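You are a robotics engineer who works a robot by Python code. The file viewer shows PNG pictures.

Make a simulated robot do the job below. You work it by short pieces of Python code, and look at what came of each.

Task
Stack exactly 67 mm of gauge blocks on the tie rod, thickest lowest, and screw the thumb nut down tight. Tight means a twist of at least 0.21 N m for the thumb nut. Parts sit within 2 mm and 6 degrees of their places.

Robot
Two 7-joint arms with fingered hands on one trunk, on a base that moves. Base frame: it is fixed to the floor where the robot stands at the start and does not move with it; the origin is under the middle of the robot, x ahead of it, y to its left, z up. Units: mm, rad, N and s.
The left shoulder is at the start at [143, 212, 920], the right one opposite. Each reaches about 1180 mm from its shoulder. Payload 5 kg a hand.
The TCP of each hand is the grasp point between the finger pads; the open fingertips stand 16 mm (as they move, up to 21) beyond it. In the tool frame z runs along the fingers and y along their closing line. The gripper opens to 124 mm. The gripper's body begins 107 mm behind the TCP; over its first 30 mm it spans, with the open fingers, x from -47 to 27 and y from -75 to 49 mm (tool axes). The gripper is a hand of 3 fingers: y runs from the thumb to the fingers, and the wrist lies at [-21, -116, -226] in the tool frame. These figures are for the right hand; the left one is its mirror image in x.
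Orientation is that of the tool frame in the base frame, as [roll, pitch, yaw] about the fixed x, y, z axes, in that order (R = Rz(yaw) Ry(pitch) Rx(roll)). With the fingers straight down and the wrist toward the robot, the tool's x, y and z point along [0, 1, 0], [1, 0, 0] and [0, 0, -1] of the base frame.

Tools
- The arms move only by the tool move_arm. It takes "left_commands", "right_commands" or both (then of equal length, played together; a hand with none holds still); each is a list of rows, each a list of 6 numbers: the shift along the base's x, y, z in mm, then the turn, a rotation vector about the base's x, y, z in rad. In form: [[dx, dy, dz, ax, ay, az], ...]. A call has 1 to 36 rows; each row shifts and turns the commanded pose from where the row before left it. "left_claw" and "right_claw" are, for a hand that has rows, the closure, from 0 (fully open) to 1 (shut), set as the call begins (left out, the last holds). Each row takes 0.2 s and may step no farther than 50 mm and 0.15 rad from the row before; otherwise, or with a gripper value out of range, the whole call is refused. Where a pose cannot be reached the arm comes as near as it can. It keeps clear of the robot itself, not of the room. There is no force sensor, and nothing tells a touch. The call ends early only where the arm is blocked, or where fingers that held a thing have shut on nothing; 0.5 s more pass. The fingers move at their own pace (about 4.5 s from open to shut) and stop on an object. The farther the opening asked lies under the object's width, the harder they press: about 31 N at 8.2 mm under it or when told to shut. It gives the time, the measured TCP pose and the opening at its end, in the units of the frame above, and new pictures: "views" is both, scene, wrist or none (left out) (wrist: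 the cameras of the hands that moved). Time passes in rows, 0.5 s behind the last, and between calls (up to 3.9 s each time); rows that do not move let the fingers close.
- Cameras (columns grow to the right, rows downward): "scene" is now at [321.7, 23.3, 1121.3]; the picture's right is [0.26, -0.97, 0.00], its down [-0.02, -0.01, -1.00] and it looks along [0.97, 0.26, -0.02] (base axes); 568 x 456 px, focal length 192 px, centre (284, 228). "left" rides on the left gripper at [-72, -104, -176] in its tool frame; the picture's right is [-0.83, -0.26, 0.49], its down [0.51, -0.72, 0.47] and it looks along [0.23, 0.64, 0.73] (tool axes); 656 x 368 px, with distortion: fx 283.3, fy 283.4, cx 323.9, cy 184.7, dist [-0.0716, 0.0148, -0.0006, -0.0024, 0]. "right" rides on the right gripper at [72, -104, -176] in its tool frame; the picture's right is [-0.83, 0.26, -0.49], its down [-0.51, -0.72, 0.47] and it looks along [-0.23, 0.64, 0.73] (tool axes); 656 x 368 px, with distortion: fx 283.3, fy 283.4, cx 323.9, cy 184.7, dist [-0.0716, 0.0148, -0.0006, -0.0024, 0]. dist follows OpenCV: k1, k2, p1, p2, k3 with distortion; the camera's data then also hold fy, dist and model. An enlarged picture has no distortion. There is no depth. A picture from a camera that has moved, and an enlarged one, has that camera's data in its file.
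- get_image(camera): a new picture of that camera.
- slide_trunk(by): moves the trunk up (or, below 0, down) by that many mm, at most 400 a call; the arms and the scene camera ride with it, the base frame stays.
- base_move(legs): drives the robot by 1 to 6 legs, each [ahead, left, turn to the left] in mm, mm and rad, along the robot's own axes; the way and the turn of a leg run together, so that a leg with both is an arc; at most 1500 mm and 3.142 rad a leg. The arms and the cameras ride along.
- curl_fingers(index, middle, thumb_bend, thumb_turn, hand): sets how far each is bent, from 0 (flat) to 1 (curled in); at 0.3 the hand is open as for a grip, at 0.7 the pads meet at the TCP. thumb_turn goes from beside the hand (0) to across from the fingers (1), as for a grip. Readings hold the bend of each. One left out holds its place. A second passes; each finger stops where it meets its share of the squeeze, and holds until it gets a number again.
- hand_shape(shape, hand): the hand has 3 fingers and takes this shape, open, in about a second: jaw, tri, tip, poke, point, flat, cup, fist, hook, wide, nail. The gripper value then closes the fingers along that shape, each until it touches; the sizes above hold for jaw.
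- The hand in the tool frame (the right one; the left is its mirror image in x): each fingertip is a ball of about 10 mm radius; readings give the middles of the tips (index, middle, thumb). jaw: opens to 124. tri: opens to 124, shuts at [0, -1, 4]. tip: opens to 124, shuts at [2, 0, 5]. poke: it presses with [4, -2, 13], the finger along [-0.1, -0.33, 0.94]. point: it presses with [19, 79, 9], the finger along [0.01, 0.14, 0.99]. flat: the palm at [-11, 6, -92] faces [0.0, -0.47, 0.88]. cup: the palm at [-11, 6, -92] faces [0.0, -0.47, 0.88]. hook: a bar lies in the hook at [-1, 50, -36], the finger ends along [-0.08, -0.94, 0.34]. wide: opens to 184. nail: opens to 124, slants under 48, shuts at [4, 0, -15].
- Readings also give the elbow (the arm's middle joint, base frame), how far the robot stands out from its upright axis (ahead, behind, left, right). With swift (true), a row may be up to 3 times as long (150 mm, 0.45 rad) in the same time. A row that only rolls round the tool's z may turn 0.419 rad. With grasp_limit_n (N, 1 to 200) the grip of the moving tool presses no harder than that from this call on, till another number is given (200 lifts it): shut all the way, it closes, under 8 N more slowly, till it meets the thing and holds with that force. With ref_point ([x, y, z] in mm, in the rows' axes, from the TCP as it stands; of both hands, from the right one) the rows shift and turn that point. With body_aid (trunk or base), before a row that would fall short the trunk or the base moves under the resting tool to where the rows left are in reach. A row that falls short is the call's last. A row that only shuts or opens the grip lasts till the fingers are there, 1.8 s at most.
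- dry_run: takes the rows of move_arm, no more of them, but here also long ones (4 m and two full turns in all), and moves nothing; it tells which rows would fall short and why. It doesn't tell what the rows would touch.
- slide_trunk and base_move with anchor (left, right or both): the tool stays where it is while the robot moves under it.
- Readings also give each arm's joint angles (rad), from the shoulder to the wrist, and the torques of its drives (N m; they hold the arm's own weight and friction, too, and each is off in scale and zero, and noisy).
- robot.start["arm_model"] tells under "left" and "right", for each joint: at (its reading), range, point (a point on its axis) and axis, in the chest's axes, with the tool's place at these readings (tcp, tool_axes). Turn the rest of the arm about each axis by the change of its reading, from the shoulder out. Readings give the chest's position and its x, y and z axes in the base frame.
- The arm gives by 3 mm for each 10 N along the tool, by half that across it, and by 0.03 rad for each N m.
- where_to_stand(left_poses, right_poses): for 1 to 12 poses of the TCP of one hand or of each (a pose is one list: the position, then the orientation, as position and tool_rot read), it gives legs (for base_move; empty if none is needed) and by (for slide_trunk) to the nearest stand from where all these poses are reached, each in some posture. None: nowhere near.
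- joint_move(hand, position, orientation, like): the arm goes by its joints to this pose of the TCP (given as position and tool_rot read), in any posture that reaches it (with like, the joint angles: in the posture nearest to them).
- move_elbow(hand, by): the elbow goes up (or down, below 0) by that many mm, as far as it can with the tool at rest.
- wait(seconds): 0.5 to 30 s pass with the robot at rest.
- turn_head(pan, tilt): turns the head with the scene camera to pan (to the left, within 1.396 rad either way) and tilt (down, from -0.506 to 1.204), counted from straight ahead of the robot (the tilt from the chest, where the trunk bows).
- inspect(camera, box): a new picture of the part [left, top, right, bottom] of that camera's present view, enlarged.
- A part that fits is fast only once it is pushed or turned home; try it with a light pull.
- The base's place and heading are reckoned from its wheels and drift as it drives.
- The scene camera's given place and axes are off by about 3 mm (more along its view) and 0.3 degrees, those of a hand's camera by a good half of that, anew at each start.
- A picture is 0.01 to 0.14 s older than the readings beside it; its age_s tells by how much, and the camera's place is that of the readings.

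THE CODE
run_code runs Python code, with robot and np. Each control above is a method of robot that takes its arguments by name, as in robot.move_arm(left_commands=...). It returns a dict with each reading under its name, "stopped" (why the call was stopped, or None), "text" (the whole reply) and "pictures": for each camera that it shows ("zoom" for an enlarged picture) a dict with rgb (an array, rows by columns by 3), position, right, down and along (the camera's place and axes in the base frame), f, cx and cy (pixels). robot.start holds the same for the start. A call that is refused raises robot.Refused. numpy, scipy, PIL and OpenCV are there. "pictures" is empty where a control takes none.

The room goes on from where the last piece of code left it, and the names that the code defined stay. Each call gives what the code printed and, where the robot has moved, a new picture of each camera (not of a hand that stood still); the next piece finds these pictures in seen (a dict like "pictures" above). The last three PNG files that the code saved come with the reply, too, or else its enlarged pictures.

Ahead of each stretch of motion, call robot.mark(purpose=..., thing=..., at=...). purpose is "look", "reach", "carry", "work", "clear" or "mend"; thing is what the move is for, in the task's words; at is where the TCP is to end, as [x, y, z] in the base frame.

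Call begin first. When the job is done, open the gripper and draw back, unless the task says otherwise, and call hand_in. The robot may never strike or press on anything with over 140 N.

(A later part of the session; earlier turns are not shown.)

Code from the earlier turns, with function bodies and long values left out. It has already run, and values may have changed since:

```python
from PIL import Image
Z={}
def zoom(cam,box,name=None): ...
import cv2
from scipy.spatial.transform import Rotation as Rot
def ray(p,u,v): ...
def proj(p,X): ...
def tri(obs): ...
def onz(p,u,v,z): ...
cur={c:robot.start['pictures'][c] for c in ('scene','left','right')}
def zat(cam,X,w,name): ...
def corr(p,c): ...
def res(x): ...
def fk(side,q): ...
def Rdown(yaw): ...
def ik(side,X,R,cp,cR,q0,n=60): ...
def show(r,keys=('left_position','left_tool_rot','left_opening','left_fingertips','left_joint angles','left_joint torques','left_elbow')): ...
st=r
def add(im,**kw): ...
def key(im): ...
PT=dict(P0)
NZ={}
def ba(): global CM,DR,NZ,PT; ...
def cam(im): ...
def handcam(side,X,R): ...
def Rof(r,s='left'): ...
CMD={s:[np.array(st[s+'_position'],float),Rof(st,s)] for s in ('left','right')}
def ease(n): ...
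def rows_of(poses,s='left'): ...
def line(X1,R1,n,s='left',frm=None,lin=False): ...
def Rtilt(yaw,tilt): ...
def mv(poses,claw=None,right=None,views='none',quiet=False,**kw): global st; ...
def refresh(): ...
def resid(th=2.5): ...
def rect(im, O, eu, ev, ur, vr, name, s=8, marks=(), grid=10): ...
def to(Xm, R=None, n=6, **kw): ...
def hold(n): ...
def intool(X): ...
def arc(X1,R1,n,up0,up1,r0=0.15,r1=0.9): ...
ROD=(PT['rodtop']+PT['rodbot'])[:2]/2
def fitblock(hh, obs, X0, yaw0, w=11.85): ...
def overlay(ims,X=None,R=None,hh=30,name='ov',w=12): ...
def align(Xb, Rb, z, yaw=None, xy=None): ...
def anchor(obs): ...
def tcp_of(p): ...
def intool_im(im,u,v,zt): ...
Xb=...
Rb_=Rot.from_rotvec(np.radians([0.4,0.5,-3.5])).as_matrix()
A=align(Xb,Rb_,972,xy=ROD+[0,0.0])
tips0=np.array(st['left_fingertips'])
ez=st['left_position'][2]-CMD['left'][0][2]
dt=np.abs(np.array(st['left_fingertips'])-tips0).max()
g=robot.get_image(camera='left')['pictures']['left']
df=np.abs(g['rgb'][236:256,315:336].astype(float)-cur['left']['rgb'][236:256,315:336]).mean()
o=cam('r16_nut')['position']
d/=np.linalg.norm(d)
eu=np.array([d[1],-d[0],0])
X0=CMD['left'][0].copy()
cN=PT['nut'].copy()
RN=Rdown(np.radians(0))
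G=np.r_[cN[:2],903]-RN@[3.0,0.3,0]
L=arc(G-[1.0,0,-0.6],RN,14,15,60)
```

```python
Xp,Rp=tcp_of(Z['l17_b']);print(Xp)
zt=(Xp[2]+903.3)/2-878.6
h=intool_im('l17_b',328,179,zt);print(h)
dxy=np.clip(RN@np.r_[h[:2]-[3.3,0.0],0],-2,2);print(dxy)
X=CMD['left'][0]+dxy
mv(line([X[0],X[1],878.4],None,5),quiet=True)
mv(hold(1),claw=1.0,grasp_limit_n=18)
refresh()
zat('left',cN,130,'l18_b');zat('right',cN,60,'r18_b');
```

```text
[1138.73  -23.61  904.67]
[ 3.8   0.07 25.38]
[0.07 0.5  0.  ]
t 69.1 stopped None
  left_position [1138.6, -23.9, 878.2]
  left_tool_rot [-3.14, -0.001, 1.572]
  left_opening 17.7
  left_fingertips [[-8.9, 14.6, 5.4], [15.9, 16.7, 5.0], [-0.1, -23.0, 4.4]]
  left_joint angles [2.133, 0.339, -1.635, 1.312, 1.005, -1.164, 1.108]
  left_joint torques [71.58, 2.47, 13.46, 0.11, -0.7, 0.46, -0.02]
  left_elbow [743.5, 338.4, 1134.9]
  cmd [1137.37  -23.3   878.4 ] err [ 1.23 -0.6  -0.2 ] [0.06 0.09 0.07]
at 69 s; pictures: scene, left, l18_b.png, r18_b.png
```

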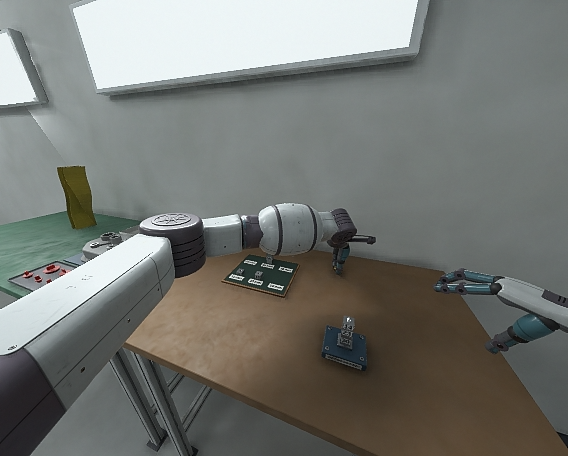

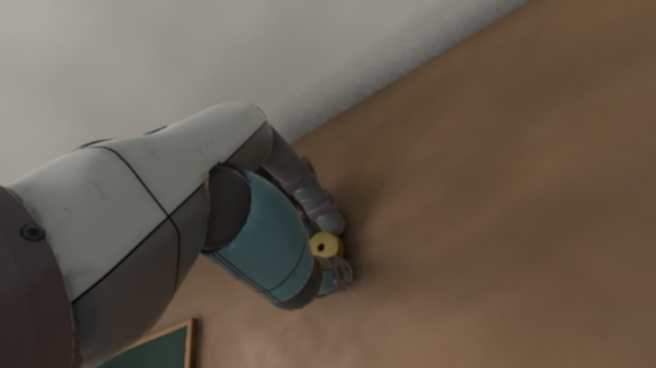

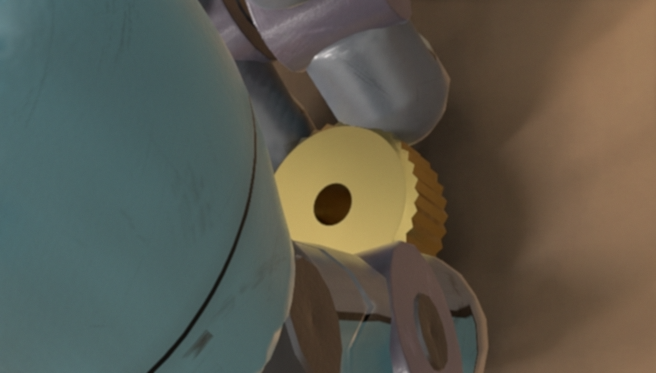

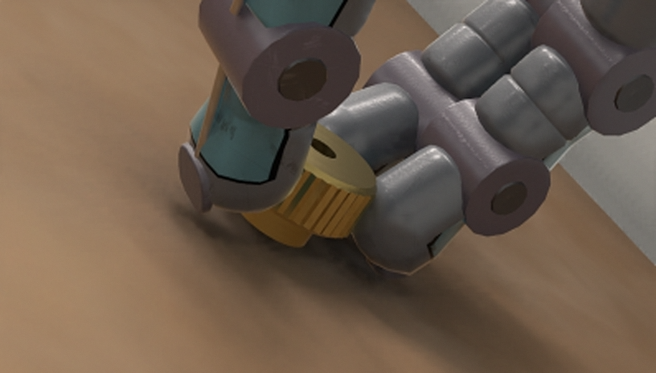

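```python
h=intool_im('l18_b',333,204,-0.5);print(h)
YAW=np.radians(25);RS=Rdown(YAW)
Hc=np.r_[ROD,992.5]-RS@[h[0],h[1],0]-[1.2,0.2,0]
L=arc(Hc,RS,17,110,60)
print(np.array([p[0] for p in L]).round(),np.linalg.norm(np.array(rows_of(L))[:,:3],axis=1).max())
robot.mark(purpose='carry',thing='thumb nut',at=[Hc[0],Hc[1],985])
mv(L);refresh();print(st['text'].split('\n')[-8:])
W=np.r_[ROD,975]
zat('scene',W,40,'s19_b');zat('left',np.r_[ROD,980],130,'l19_b');zat('right',W,100,'r19_b');
```

```text
[ 4.13 -1.54 -0.5 ]
[[1137.  -23.  882.]
 [1137.  -23.  892.]
 [1134.  -24.  909.]
 [1123.  -24.  928.]
 [1103.  -25.  947.]
 [1075.  -27.  964.]
 [1044.  -29.  978.]
 [1009.  -31.  991.]
 [ 973.  -33. 1001.]
 [ 937.  -36. 1010.]
 [ 903.  -38. 1016.]
 [ 871.  -40. 1019.]
 [ 843.  -41. 1019.]
 [ 821.  -43. 1015.]
 [ 808.  -43. 1006.]
 [ 805.  -44.  996.]
 [ 805.  -44.  992.]] 37.55454355847216
t 73.0 stopped None
  left_position [807.6, -42.6, 992.4]
  left_tool_rot [3.141, 0.0, 2.003]
  left_opening 15.2
  left_fingertips [[-7.9, 13.8, 4.6], [15.9, 16.7, 5.0], [0.8, -22.0, 4.4]]
  left_joint angles [2.485, 0.393, -1.73, 2.14, 1.276, -1.733, 2.133]
  left_joint torques [51.85, 1.98, 12.92, -3.51, -0.81, -0.4, -0.05]
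  left_elbow [712.5, 364.6, 1291.8]
  cmd [805.38 -43.57 992.5 ] err [ 2.22  0.97 -0.1 ] [ 0.01 -0.03 -0.24]
['right_elbow: [410.0, -640.0, 1327.7]', "left joints allow a turn about the tool's z of: [4.887, -1.047]", 'trunk travel left (down, up): [-339.0, 225.0]', 'robot x, y, heading: [193.5, 0.7, 0.005]', 'stands out: [754.0, 287.0, 436.0, 732.0]', 'chest position: [264.1, -0.3, 1156.7]', 'chest axes: [[0.8374, 0.0044, -0.5465], [-0.0052, 1.0, 0.0001], [0.5465, 0.0027, 0.8374]]', 'head pan, tilt: [0.26, 0.401]']
at 73 s; pictures: scene, left, s19_b.png, l19_b.png, r19_b.png
```

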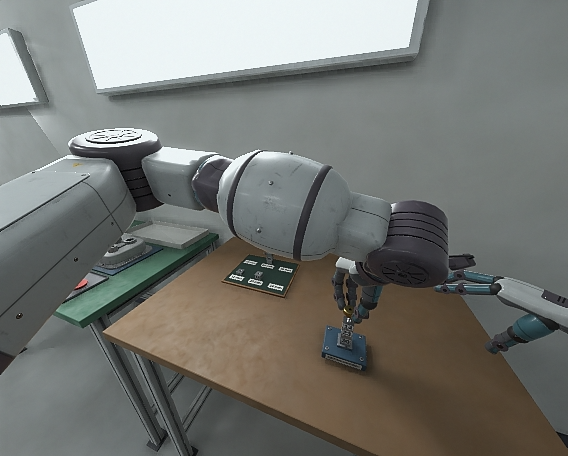

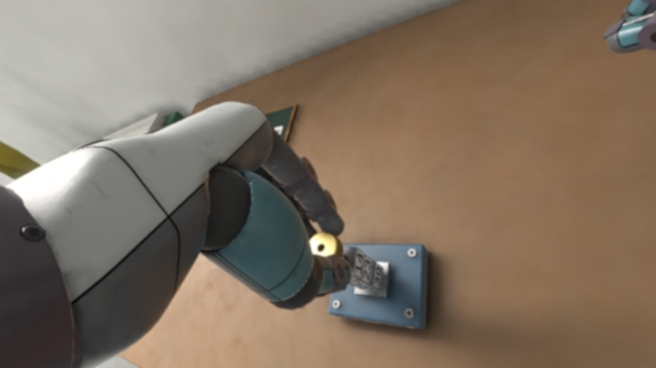

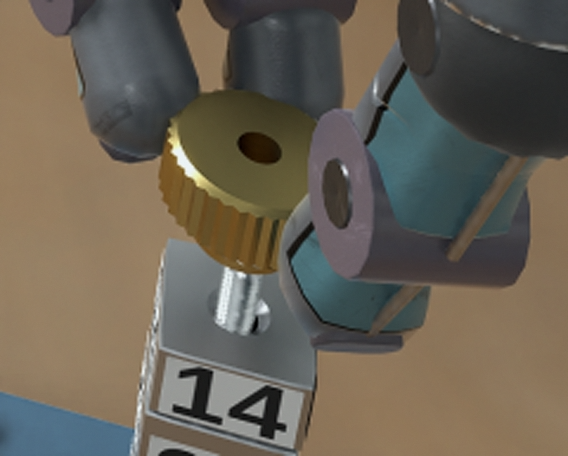

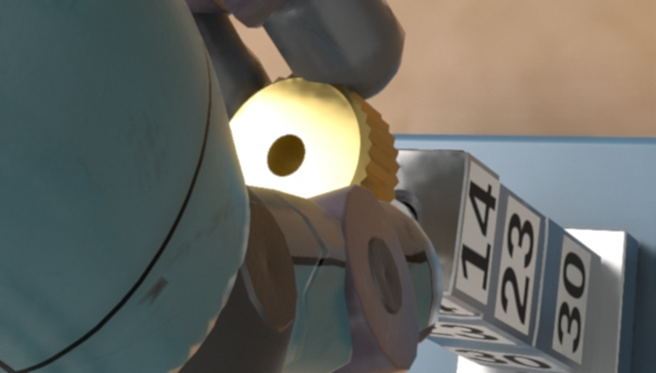

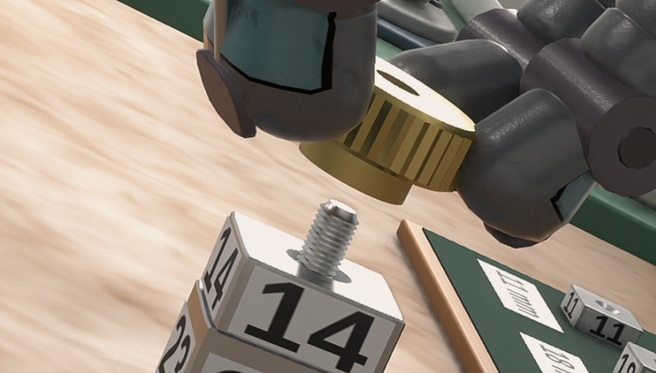

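```python
def side(im,z0,name,ur=(-25,25),vr=(-32,18),s=14):
    o=cam(im)['position'];d=np.r_[ROD,0]-o;d[2]=0;d/=np.linalg.norm(d);eu=np.array([d[1],-d[0],0])
    rect(im,np.r_[ROD,z0],eu,np.array([0,0,-1.]),ur,vr,name,s=s,grid=5);return eu
anchor([('r19_b',PT['rodtop'],(343,205.5))])
er=side('r19_b',969.25,'side_r');es=side('s19_b',969.25,'side_s',vr=(-40,25),s=12);print(er,es)
zat('right',np.r_[ROD,980],60,'r19_c');side('r19_c',969.25,'side_r',ur=(-20,20),vr=(-30,8),s=20)
```

```text
('r', 19) before [-7.29  6.73] after [-0.3   0.34]
[ 0.96 -0.28  0.  ] [-0.17 -0.99  0.  ]
at 73 s; pictures: side_s.png, r19_c.png, side_r.png
```

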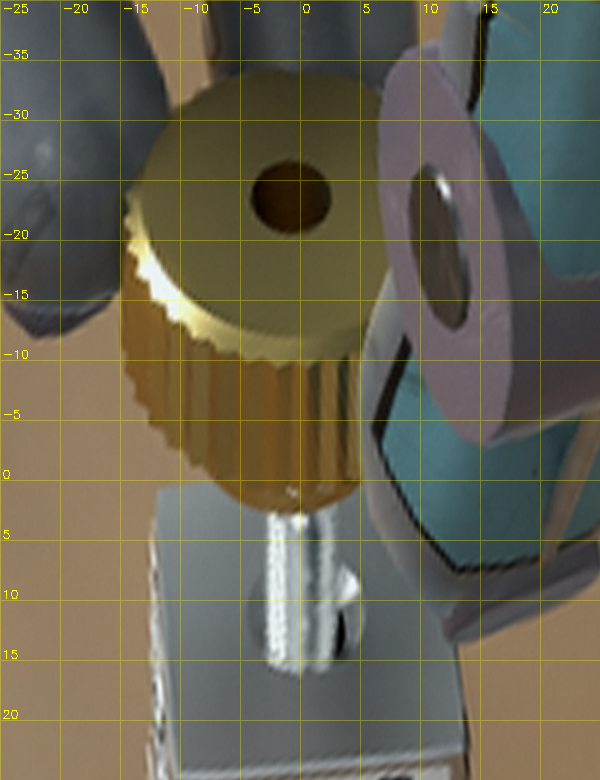

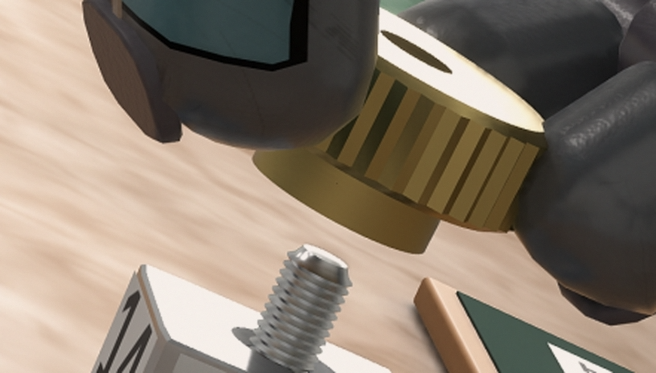

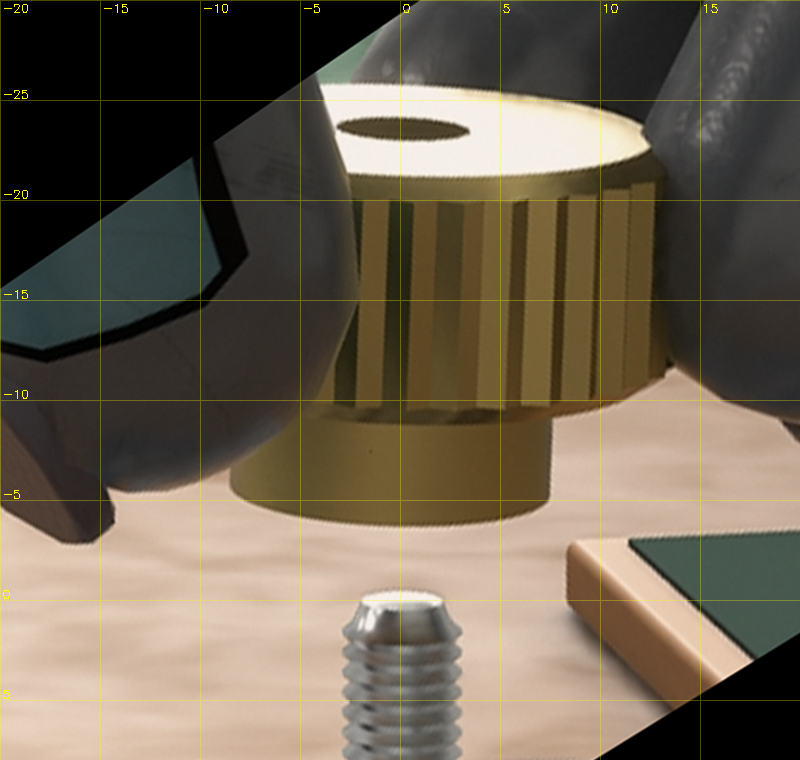

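```python
Xn=np.r_[ROD+[-0.36,0.92],969.25+5.5];ax=np.array([0.035,-0.006,1]);ax/=np.linalg.norm(ax)
Rn=Rot.from_rotvec(np.cross([0,0,1],ax)).as_matrix()
# nut's underside in the commanded tool frame, and where the rod's axis lies in commanded terms
NB=np.array([h[0],h[1],-0.5])+RS.T@(-18*ax)
RODC=(CMD['left'][0]+RS@NB-Xn+np.r_[ROD,969.25]);print(NB,RODC)
RS2=Rn.T@RS
def nutpose(zrel,R): return (RODC+[0,0,zrel]-R@NB,R)
A=nutpose(2.0,RS2);B=nutpose(-3.0,RS2)
mv(line(A[0],A[1],3)+line(B[0],B[1],4,frm=A,lin=True))
EP=20
def look(s=True):
    global EP
    EP+=1;refresh()
    zat('right',np.r_[ROD,968],84,f'r{EP}_c')
    if s: zat('scene',np.r_[ROD,968],40,f's{EP}_c')
    zat('left',np.r_[ROD,975],130,f'l{EP}_c');print('EP',EP)
look()
```

```text
[ 4.49 -2.06 17.49] [801.97 -41.29 969.51]
t 74.9 stopped None
  left_position [807.0, -43.5, 984.8]
  left_tool_rot [3.113, 0.015, 2.008]
  left_opening 15.3
  left_fingertips [[-7.9, 13.8, 4.6], [15.9, 16.7, 5.0], [0.8, -22.0, 4.4]]
  left_joint angles [2.477, 0.384, -1.745, 2.159, 1.237, -1.74, 2.173]
  left_joint torques [51.89, 0.86, 12.97, -3.35, -0.87, -0.49, -0.09]
  left_elbow [714.1, 359.7, 1287.5]
  cmd [805.12 -44.38 984.14] err [1.88 0.88 0.66] [0.26 0.16 0.07]
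EP 21
at 75 s; pictures: scene, left, r21_c.png, s21_c.png, l21_c.png
```

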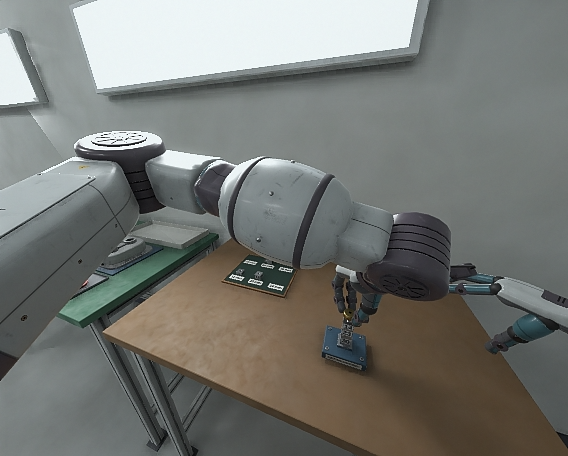

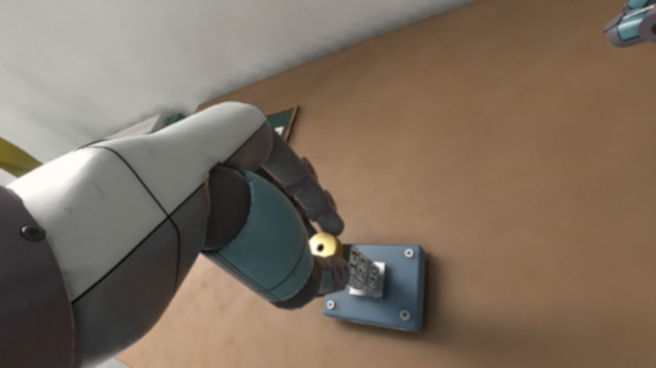

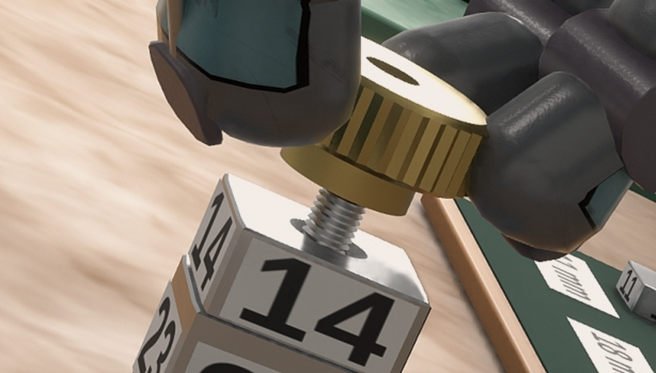

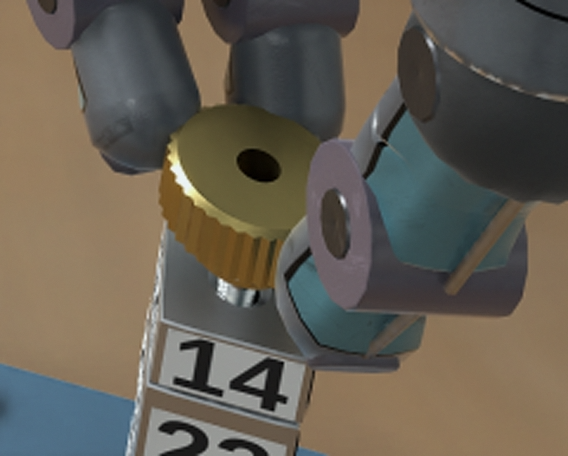

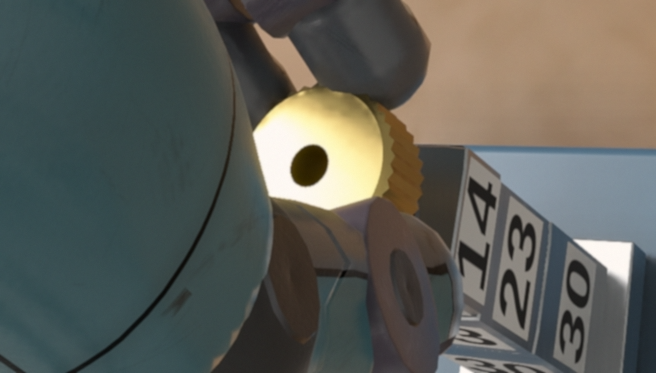

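```python
def onplane(im,u,v,n=np.array([0.28,0.96,0]),off=0):
    o,d=ray(cam(im),u,v);return o+d*((np.r_[ROD,0]-o)@n+off)/(d@n)
K14=[onplane('r19_b',233,211,off=9),onplane('r19_b',253,265,off=-14),onplane('r19_b',404,324,off=-9)]
anchor([('r21_c',K14[0],(225,173)),('r21_c',K14[1],(249,237)),('r21_c',K14[2],(429,308))])
def plane_img(im,ur,vr,s):
    p=cam(im);U,V=np.meshgrid(np.arange(ur[0],ur[1],1/s),np.arange(vr[0],vr[1],1/s))
    uv=proj(p,(np.r_[ROD,969.25]+U[...,None]*er+V[...,None]*np.array([0,0,-1.])).reshape(-1,3)).reshape(U.shape+(2,)).astype(np.float32)
    return cv2.cvtColor(cv2.remap(np.ascontiguousarray(p['rgb']),uv[...,0]-.5,uv[...,1]-.5,cv2.INTER_CUBIC),cv2.COLOR_RGB2GRAY)
zat('right',np.r_[ROD,890],110,'r21_f');REF=plane_img('r21_f',(-24,24),(78,94),10)
def autoanchor(ep):
    zat('right',np.r_[ROD,890],110,f'r{ep}_f');NZ[('r',ep)]=np.zeros(6)
    I=plane_img(f'r{ep}_f',(-29,29),(73,99),10);m=cv2.matchTemplate(I,REF,cv2.TM_CCOEFF_NORMED);_,sc,_,loc=cv2.minMaxLoc(m)
    du,dv=(np.array(loc)-50)/10;p=Z[f'r{ep}_f'];R=np.stack([p['right'],p['down'],p['along']],1)
    NZ[('r',ep)]=np.r_[-R.T@(du*er+dv*np.array([0,0,-1.])),0,0,0];return du,dv,round(sc,2)
side('r21_c',969.25,'side_r',ur=(-24,24),vr=(-22,18),s=18);side('s21_c',969.25,'side_s',vr=(-35,25),s=12)
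def turn(a,z0,z1,n,R0=None):
    R0=CMD['left'][1] if R0 is None else R0
    w=np.minimum(1,np.minimum(np.arange(1,n+1),np.arange(n,0,-1))/2.0);t=np.cumsum(w)/w.sum()
    return [nutpose(z0+(z1-z0)*u,Rot.from_rotvec([0,0,np.radians(a)*u]).as_matrix()@R0) for u in t]
print(robot.dry_run(left_commands=rows_of(turn(-275,-3,-4,36)))['text'])
```

```text
('r', 21) before [-7.44  7.67 -7.87  8.19 -7.43  7.09] after [ 0.11  0.13 -0.13  0.42 -0.22 -0.3 ]
every row is in reach
left fingertips at the last pose, as now bent (base frame): [[809.0, -22.0, 980.0], [786.0, -28.0, 979.0], [814.0, -59.0, 979.0]]
at 75 s; pictures: scene, r21_f.png, side_r.png, side_s.png
```

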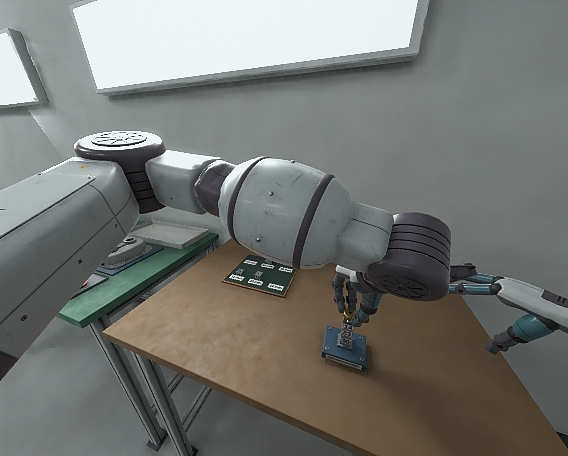

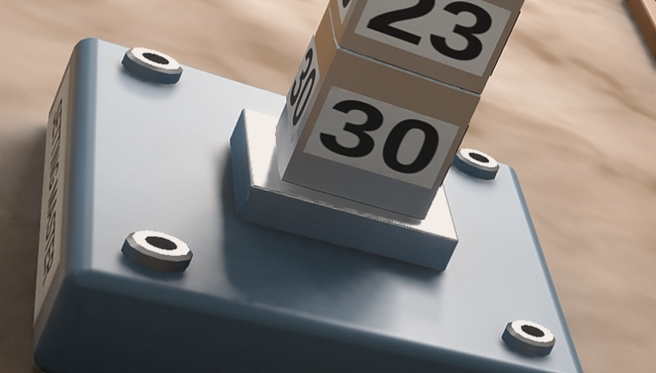

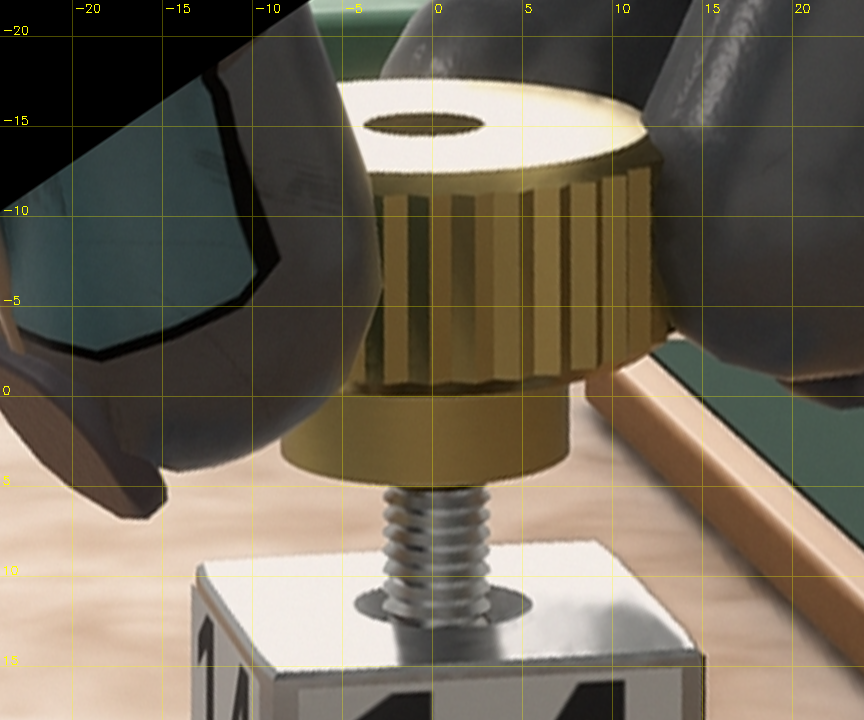

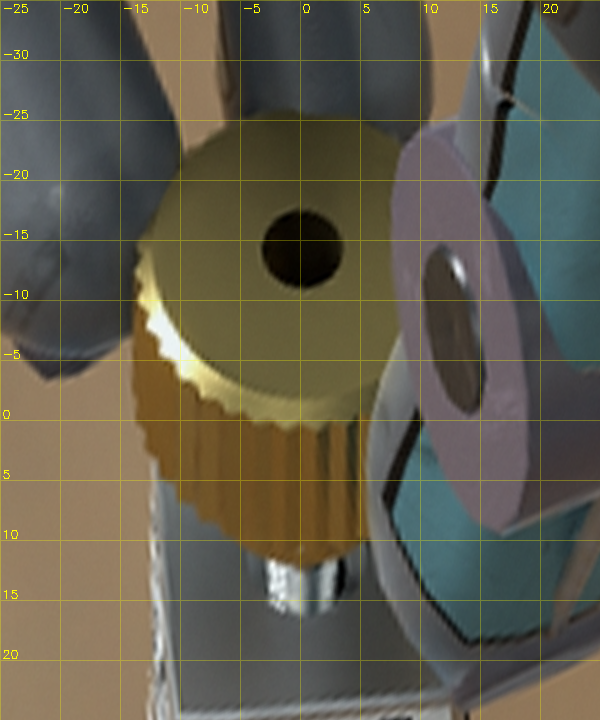

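```python
RODC=RODC+0.5*er
B=nutpose(-5.5,RS2)
mv(line(B[0],B[1],2,lin=True))
def meas(s=False):
    look(s);print('anchor',autoanchor(EP));side(f'r{EP}_c',969.25,'side_r',ur=(-24,24),vr=(-22,18),s=18)
    if s: side(f's{EP}_c',969.25,'side_s',vr=(-35,25),s=12)
    Image.fromarray(Z[f'l{EP}_c']['rgb']).save('left_now.png')
meas(True)
```

```text
t 75.5 stopped None
  left_position [806.7, -45.4, 981.1]
  left_tool_rot [3.113, 0.015, 2.008]
  left_opening 15.3
  left_fingertips [[-7.9, 13.8, 4.6], [15.9, 16.7, 5.0], [0.8, -22.0, 4.4]]
  left_joint angles [2.473, 0.384, -1.747, 2.159, 1.232, -1.74, 2.175]
  left_joint torques [51.71, 1.62, 12.13, -2.34, -0.81, -0.52, -0.01]
  left_elbow [715.6, 362.4, 1287.4]
  cmd [805.6  -44.52 981.64] err [ 1.1  -0.88 -0.54] [0.26 0.16 0.07]
EP 22
anchor (np.float64(0.4), np.float64(-1.6), 1.0)
at 76 s; pictures: scene, side_r.png, side_s.png, left_now.png
```

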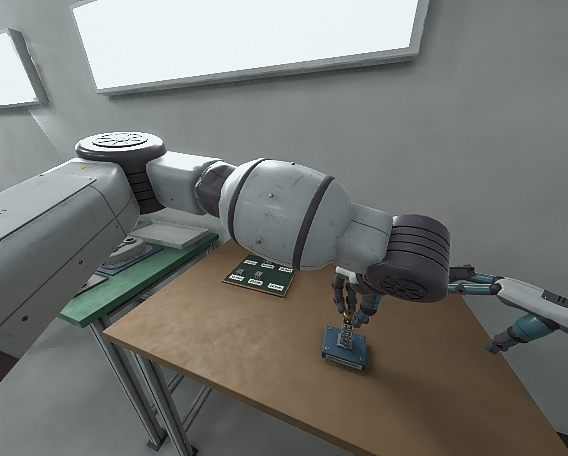

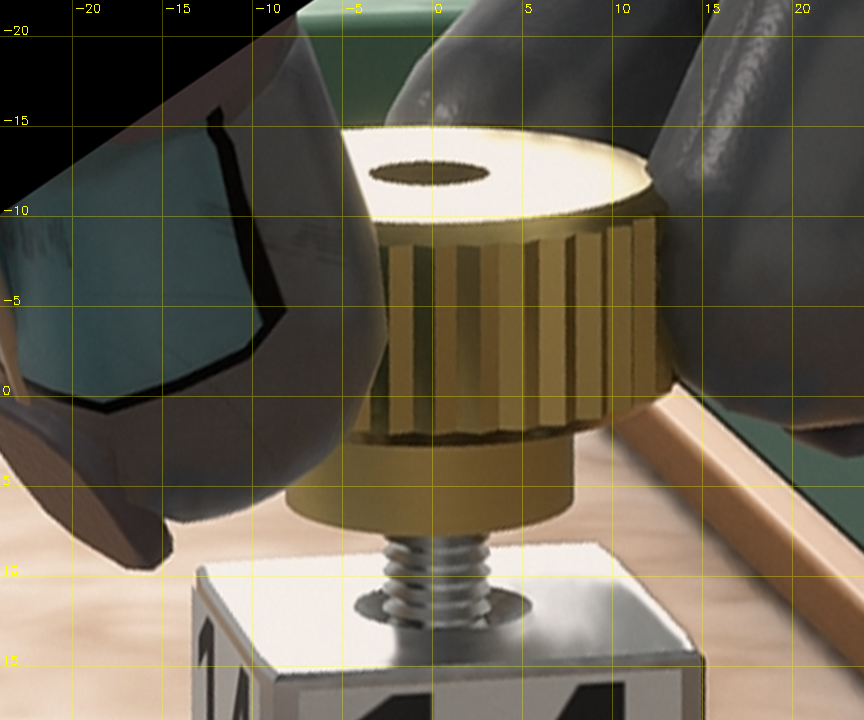

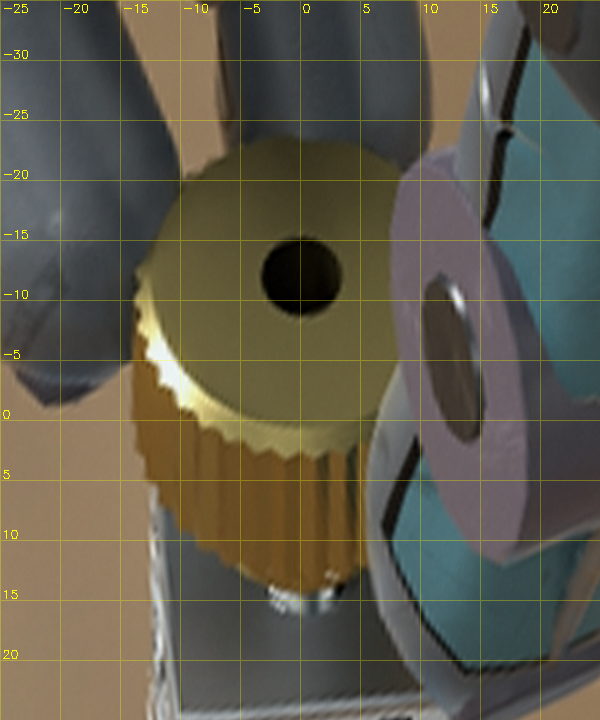

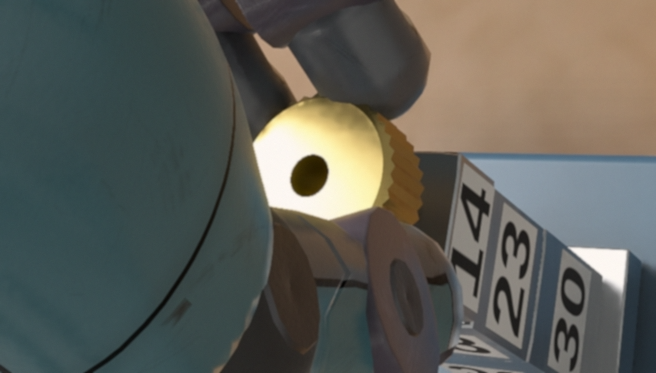

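```python
RODC=RODC+0.2*er
B=nutpose(-8.7,RS2)
mv(line(B[0],B[1],2,lin=True))
meas(True)
```

```text
t 76.1 stopped None
  left_position [806.9, -45.3, 980.2]
  left_tool_rot [3.113, 0.015, 2.008]
  left_opening 15.5
  left_fingertips [[-7.9, 13.8, 4.6], [15.9, 16.7, 5.0], [0.8, -22.4, 3.8]]
  left_joint angles [2.47, 0.382, -1.749, 2.157, 1.229, -1.74, 2.176]
  left_joint torques [50.6, 1.54, 12.14, -2.29, -0.78, -0.21, -0.03]
  left_elbow [714.2, 358.6, 1282.3]
  cmd [805.8  -44.58 978.44] err [ 1.1  -0.72  1.76] [0.26 0.16 0.07]
EP 23
anchor (np.float64(0.3), np.float64(-1.7), 1.0)
at 76 s; pictures: scene, side_r.png, side_s.png, left_now.png
```

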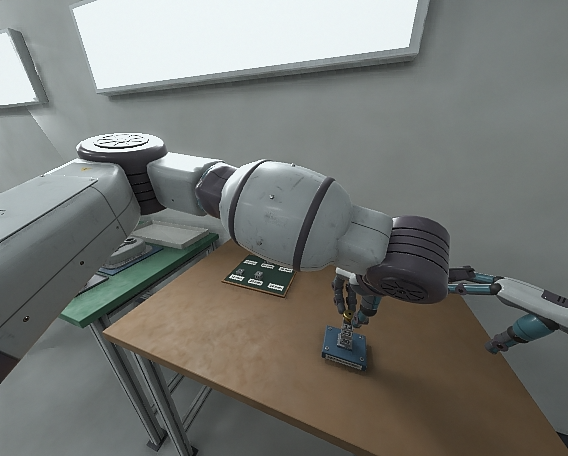

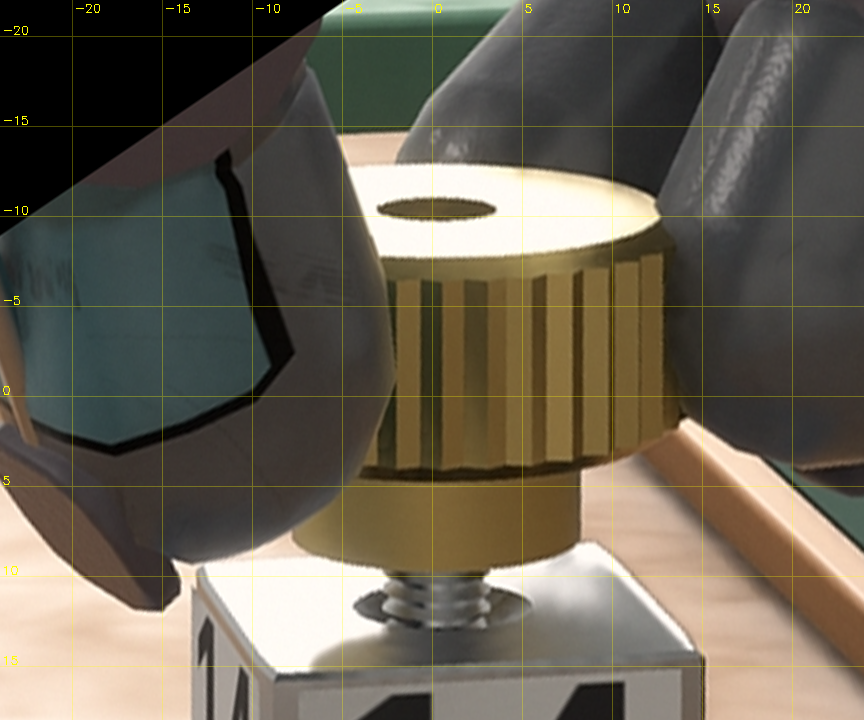

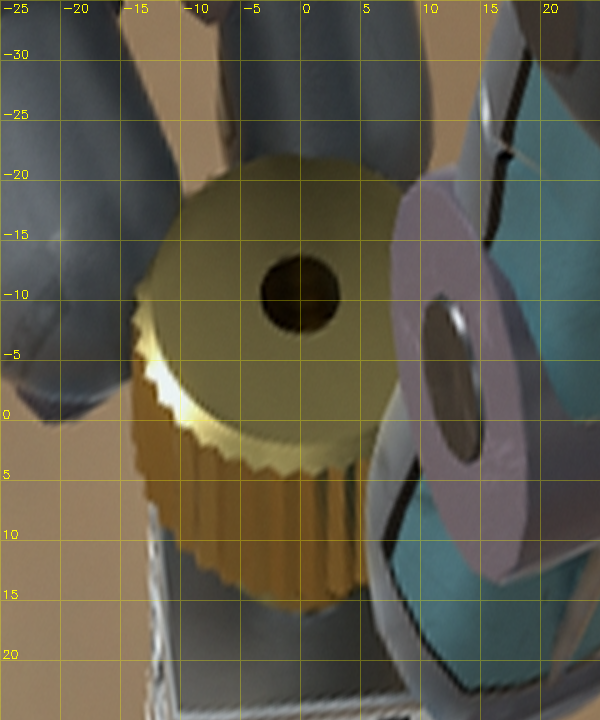

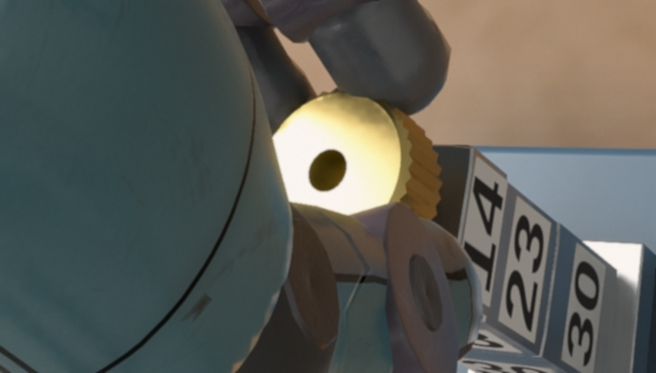

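```python
L=turn(-260,-8.7,-9.5,33)
robot.mark(purpose='work',thing='thumb nut',at=L[-1][0].tolist())
mv(L);YAWD=25-260
meas(True)
```

```text
t 83.1 stopped None
  left_position [807.2, -37.7, 978.6]
  left_tool_rot [3.119, 0.015, -2.53]
  left_opening 14.7
  left_fingertips [[-10.3, 14.1, 6.5], [15.9, 16.7, 5.0], [-0.4, -22.4, 3.7]]
  left_joint angles [2.461, 0.182, -1.831, 1.634, 2.135, -1.977, -2.693]
  left_joint torques [59.25, 1.56, 14.02, -2.84, 0.92, -0.29, -0.21]
  left_elbow [736.0, 267.6, 1281.4]
  cmd [805.14 -37.84 977.64] err [2.06 0.14 0.96] [-0.48  0.03  0.05]
EP 24
anchor (np.float64(-0.7), np.float64(-0.4), 1.0)
at 83 s; pictures: scene, left, side_r.png, side_s.png, left_now.png
```

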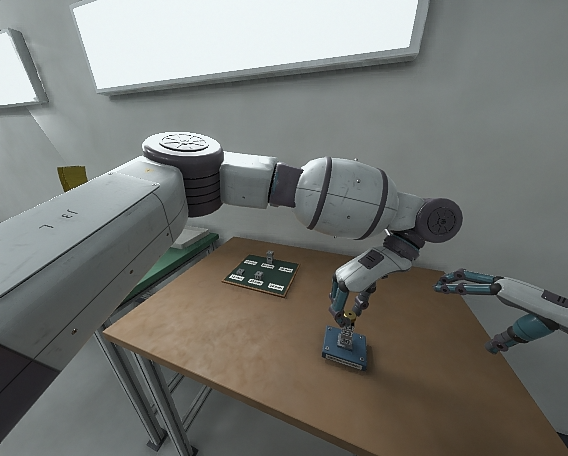

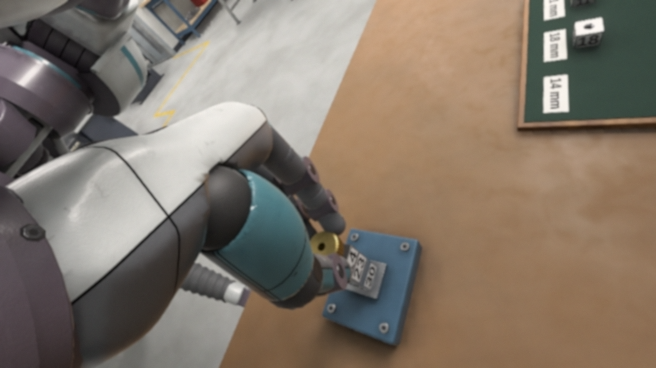

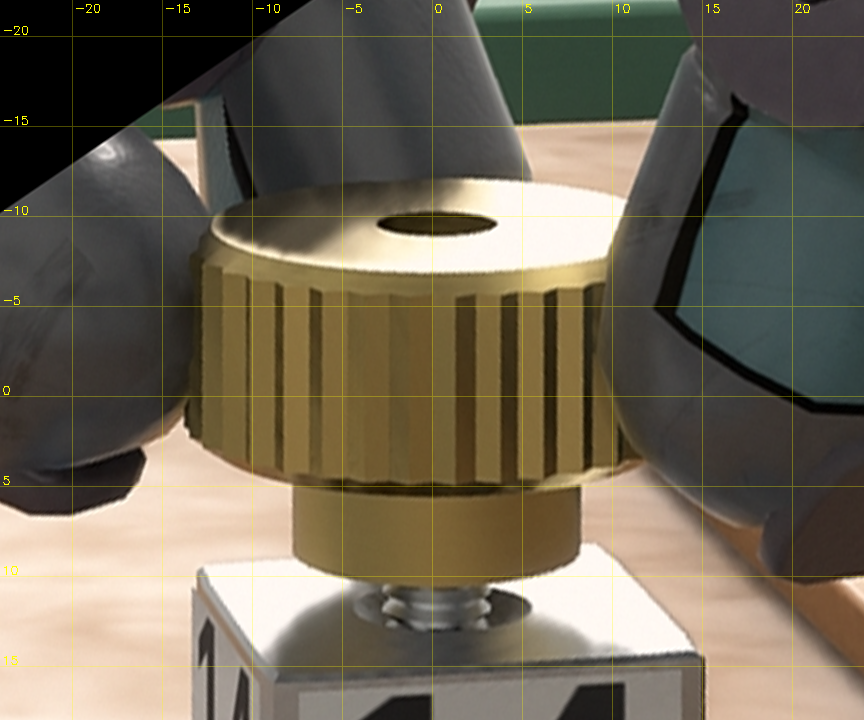

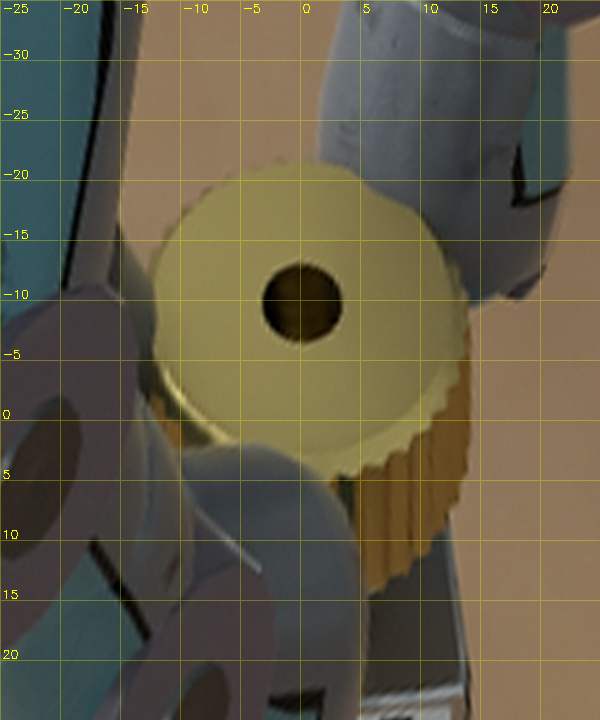

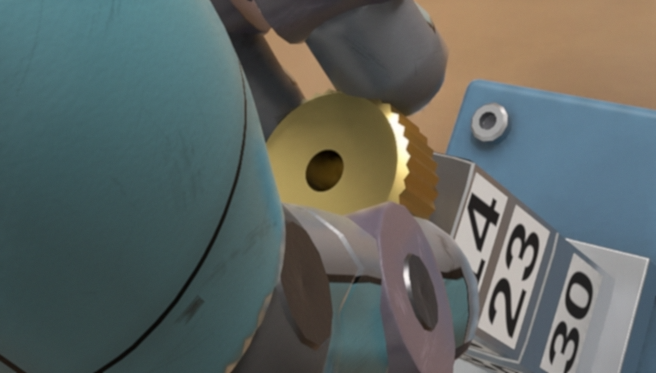

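```python
NB=np.array([3.9,-1.5,17.5]);depth=8.4
def sweep(y0,y1,z0,z1,n=None,level=False):
    n=n or int(np.ceil(abs(np.radians(y1-y0))/0.147))+1
    w=np.minimum(1,np.minimum(np.arange(1,n+1),np.arange(n,0,-1))/2.0);t=np.cumsum(w)/w.sum()
    tl=Rot.from_matrix(Rdown(np.radians(y0)).T@CMD['left'][1]).as_rotvec()
    return [nutpose(z0+(z1-z0)*u,Rdown(np.radians(y0+(y1-y0)*u))@Rot.from_rotvec(tl*(1-u)).as_matrix()) for u in t]
def regrip(y0,y1,force=18):
    L=sweep(y0,y1,-depth,-depth)
    robot.mark(purpose='work',thing='thumb nut',at=L[-1][0].tolist())
    mv(hold(1),claw=0.685,quiet=True);print('open',st['left_opening'],st['left_fingertips'])
    assert st['left_opening']>33
    mv(L,quiet=True);assert not st['stopped']
    mv(hold(1),claw=1.0,grasp_limit_n=force)
regrip(-235,58)
meas(True)
```

```text
open 38.7 [[-9.6, 29.1, 4.5], [15.8, 29.3, 5.4], [0.2, -30.6, 4.1]]
t 94.1 stopped None
  left_position [807.8, -43.3, 979.7]
  left_tool_rot [-3.139, -0.005, 2.584]
  left_opening 18.9
  left_fingertips [[-8.7, 15.5, 5.6], [14.6, 18.7, 5.8], [-0.1, -20.6, 2.7]]
  left_joint angles [2.634, 0.22, -1.918, 1.977, 1.628, -1.761, 2.639]
  left_joint torques [54.04, 3.23, 12.06, -5.2, -0.48, -0.91, 0.07]
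  left_elbow [707.6, 287.3, 1355.4]
  cmd [806.75 -42.28 978.61] err [ 1.05 -1.02  1.09] [0.03 0.32 0.05]
EP 25
anchor (np.float64(-0.8), np.float64(-0.5), 1.0)
at 94 s; pictures: scene, left, side_r.png, side_s.png, left_now.png
```

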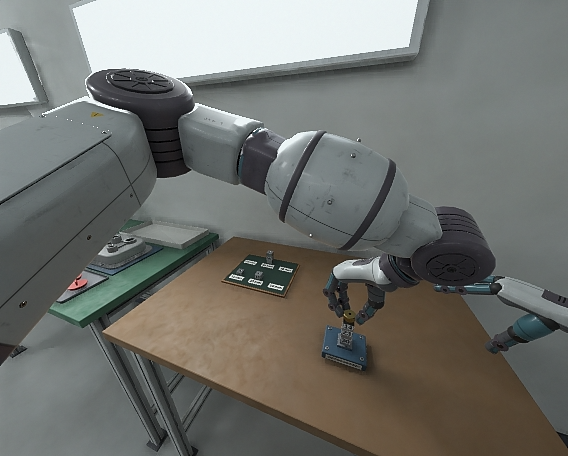

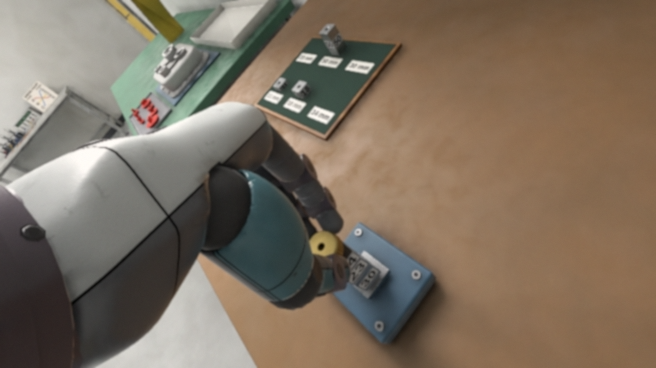

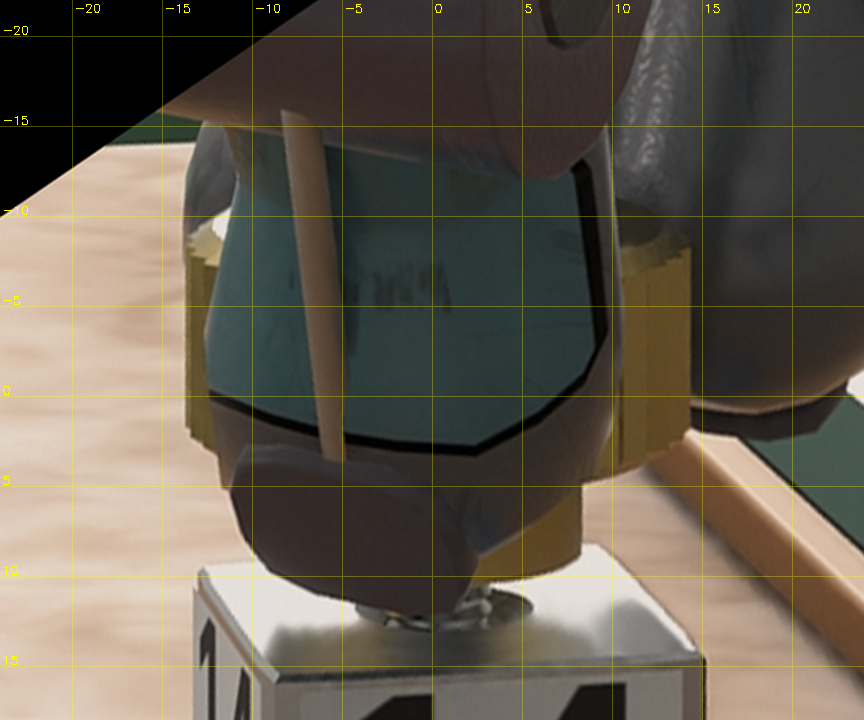

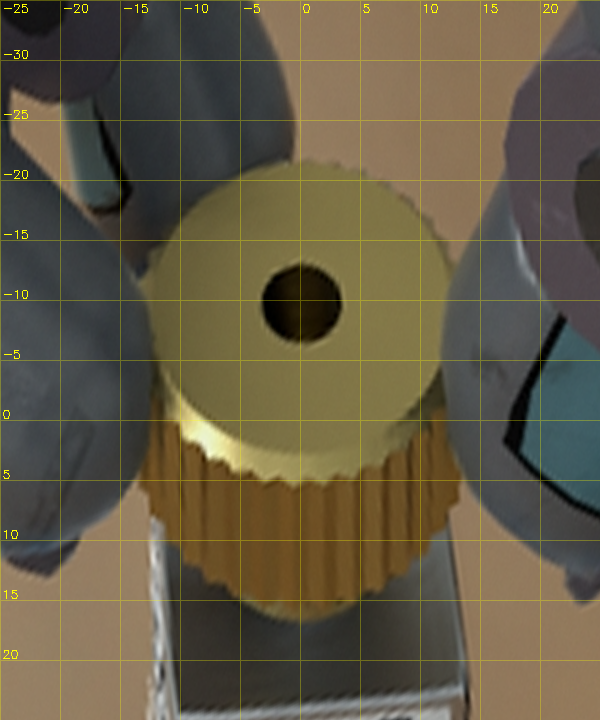

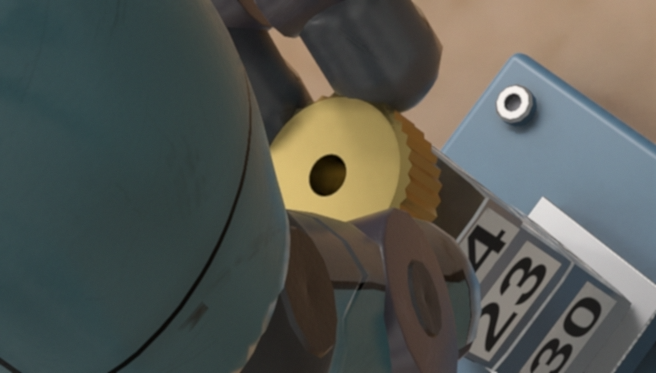

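```python
def stroke(y0,y1,n=None,press=0.3,quiet=False):
    global depth
    d1=min(depth+(y0-y1)/360,11.7)
    L=sweep(y0,y1,-depth,-d1-press,n)
    d=robot.dry_run(left_commands=rows_of(L));assert 'every row' in d['text'],d['text']
    robot.mark(purpose='work',thing='thumb nut',at=L[-1][0].tolist())
    mv(L,quiet=quiet);depth=d1;print('expected depth',depth)
stroke(58,-235)
meas(True)
```

```text
t 101.6 stopped None
  left_position [808.9, -37.7, 979.3]
  left_tool_rot [-3.137, -0.001, -2.529]
  left_opening 17.9
  left_fingertips [[-8.6, 15.5, 4.2], [16.1, 17.9, 4.8], [-1.4, -20.7, 2.8]]
  left_joint angles [2.473, 0.195, -1.843, 1.646, 2.14, -1.943, -2.714]
  left_joint torques [59.3, 2.01, 13.0, -1.85, 1.04, -0.82, -0.28]
  left_elbow [735.6, 273.6, 1290.4]
  cmd [804.98 -38.02 977.5 ] err [3.92 0.32 1.8 ] [-0.25 -0.1   0.1 ]
expected depth 9.213888888888889
EP 26
anchor (np.float64(0.0), np.float64(0.5), 1.0)
at 102 s; pictures: scene, left, side_r.png, side_s.png, left_now.png
```

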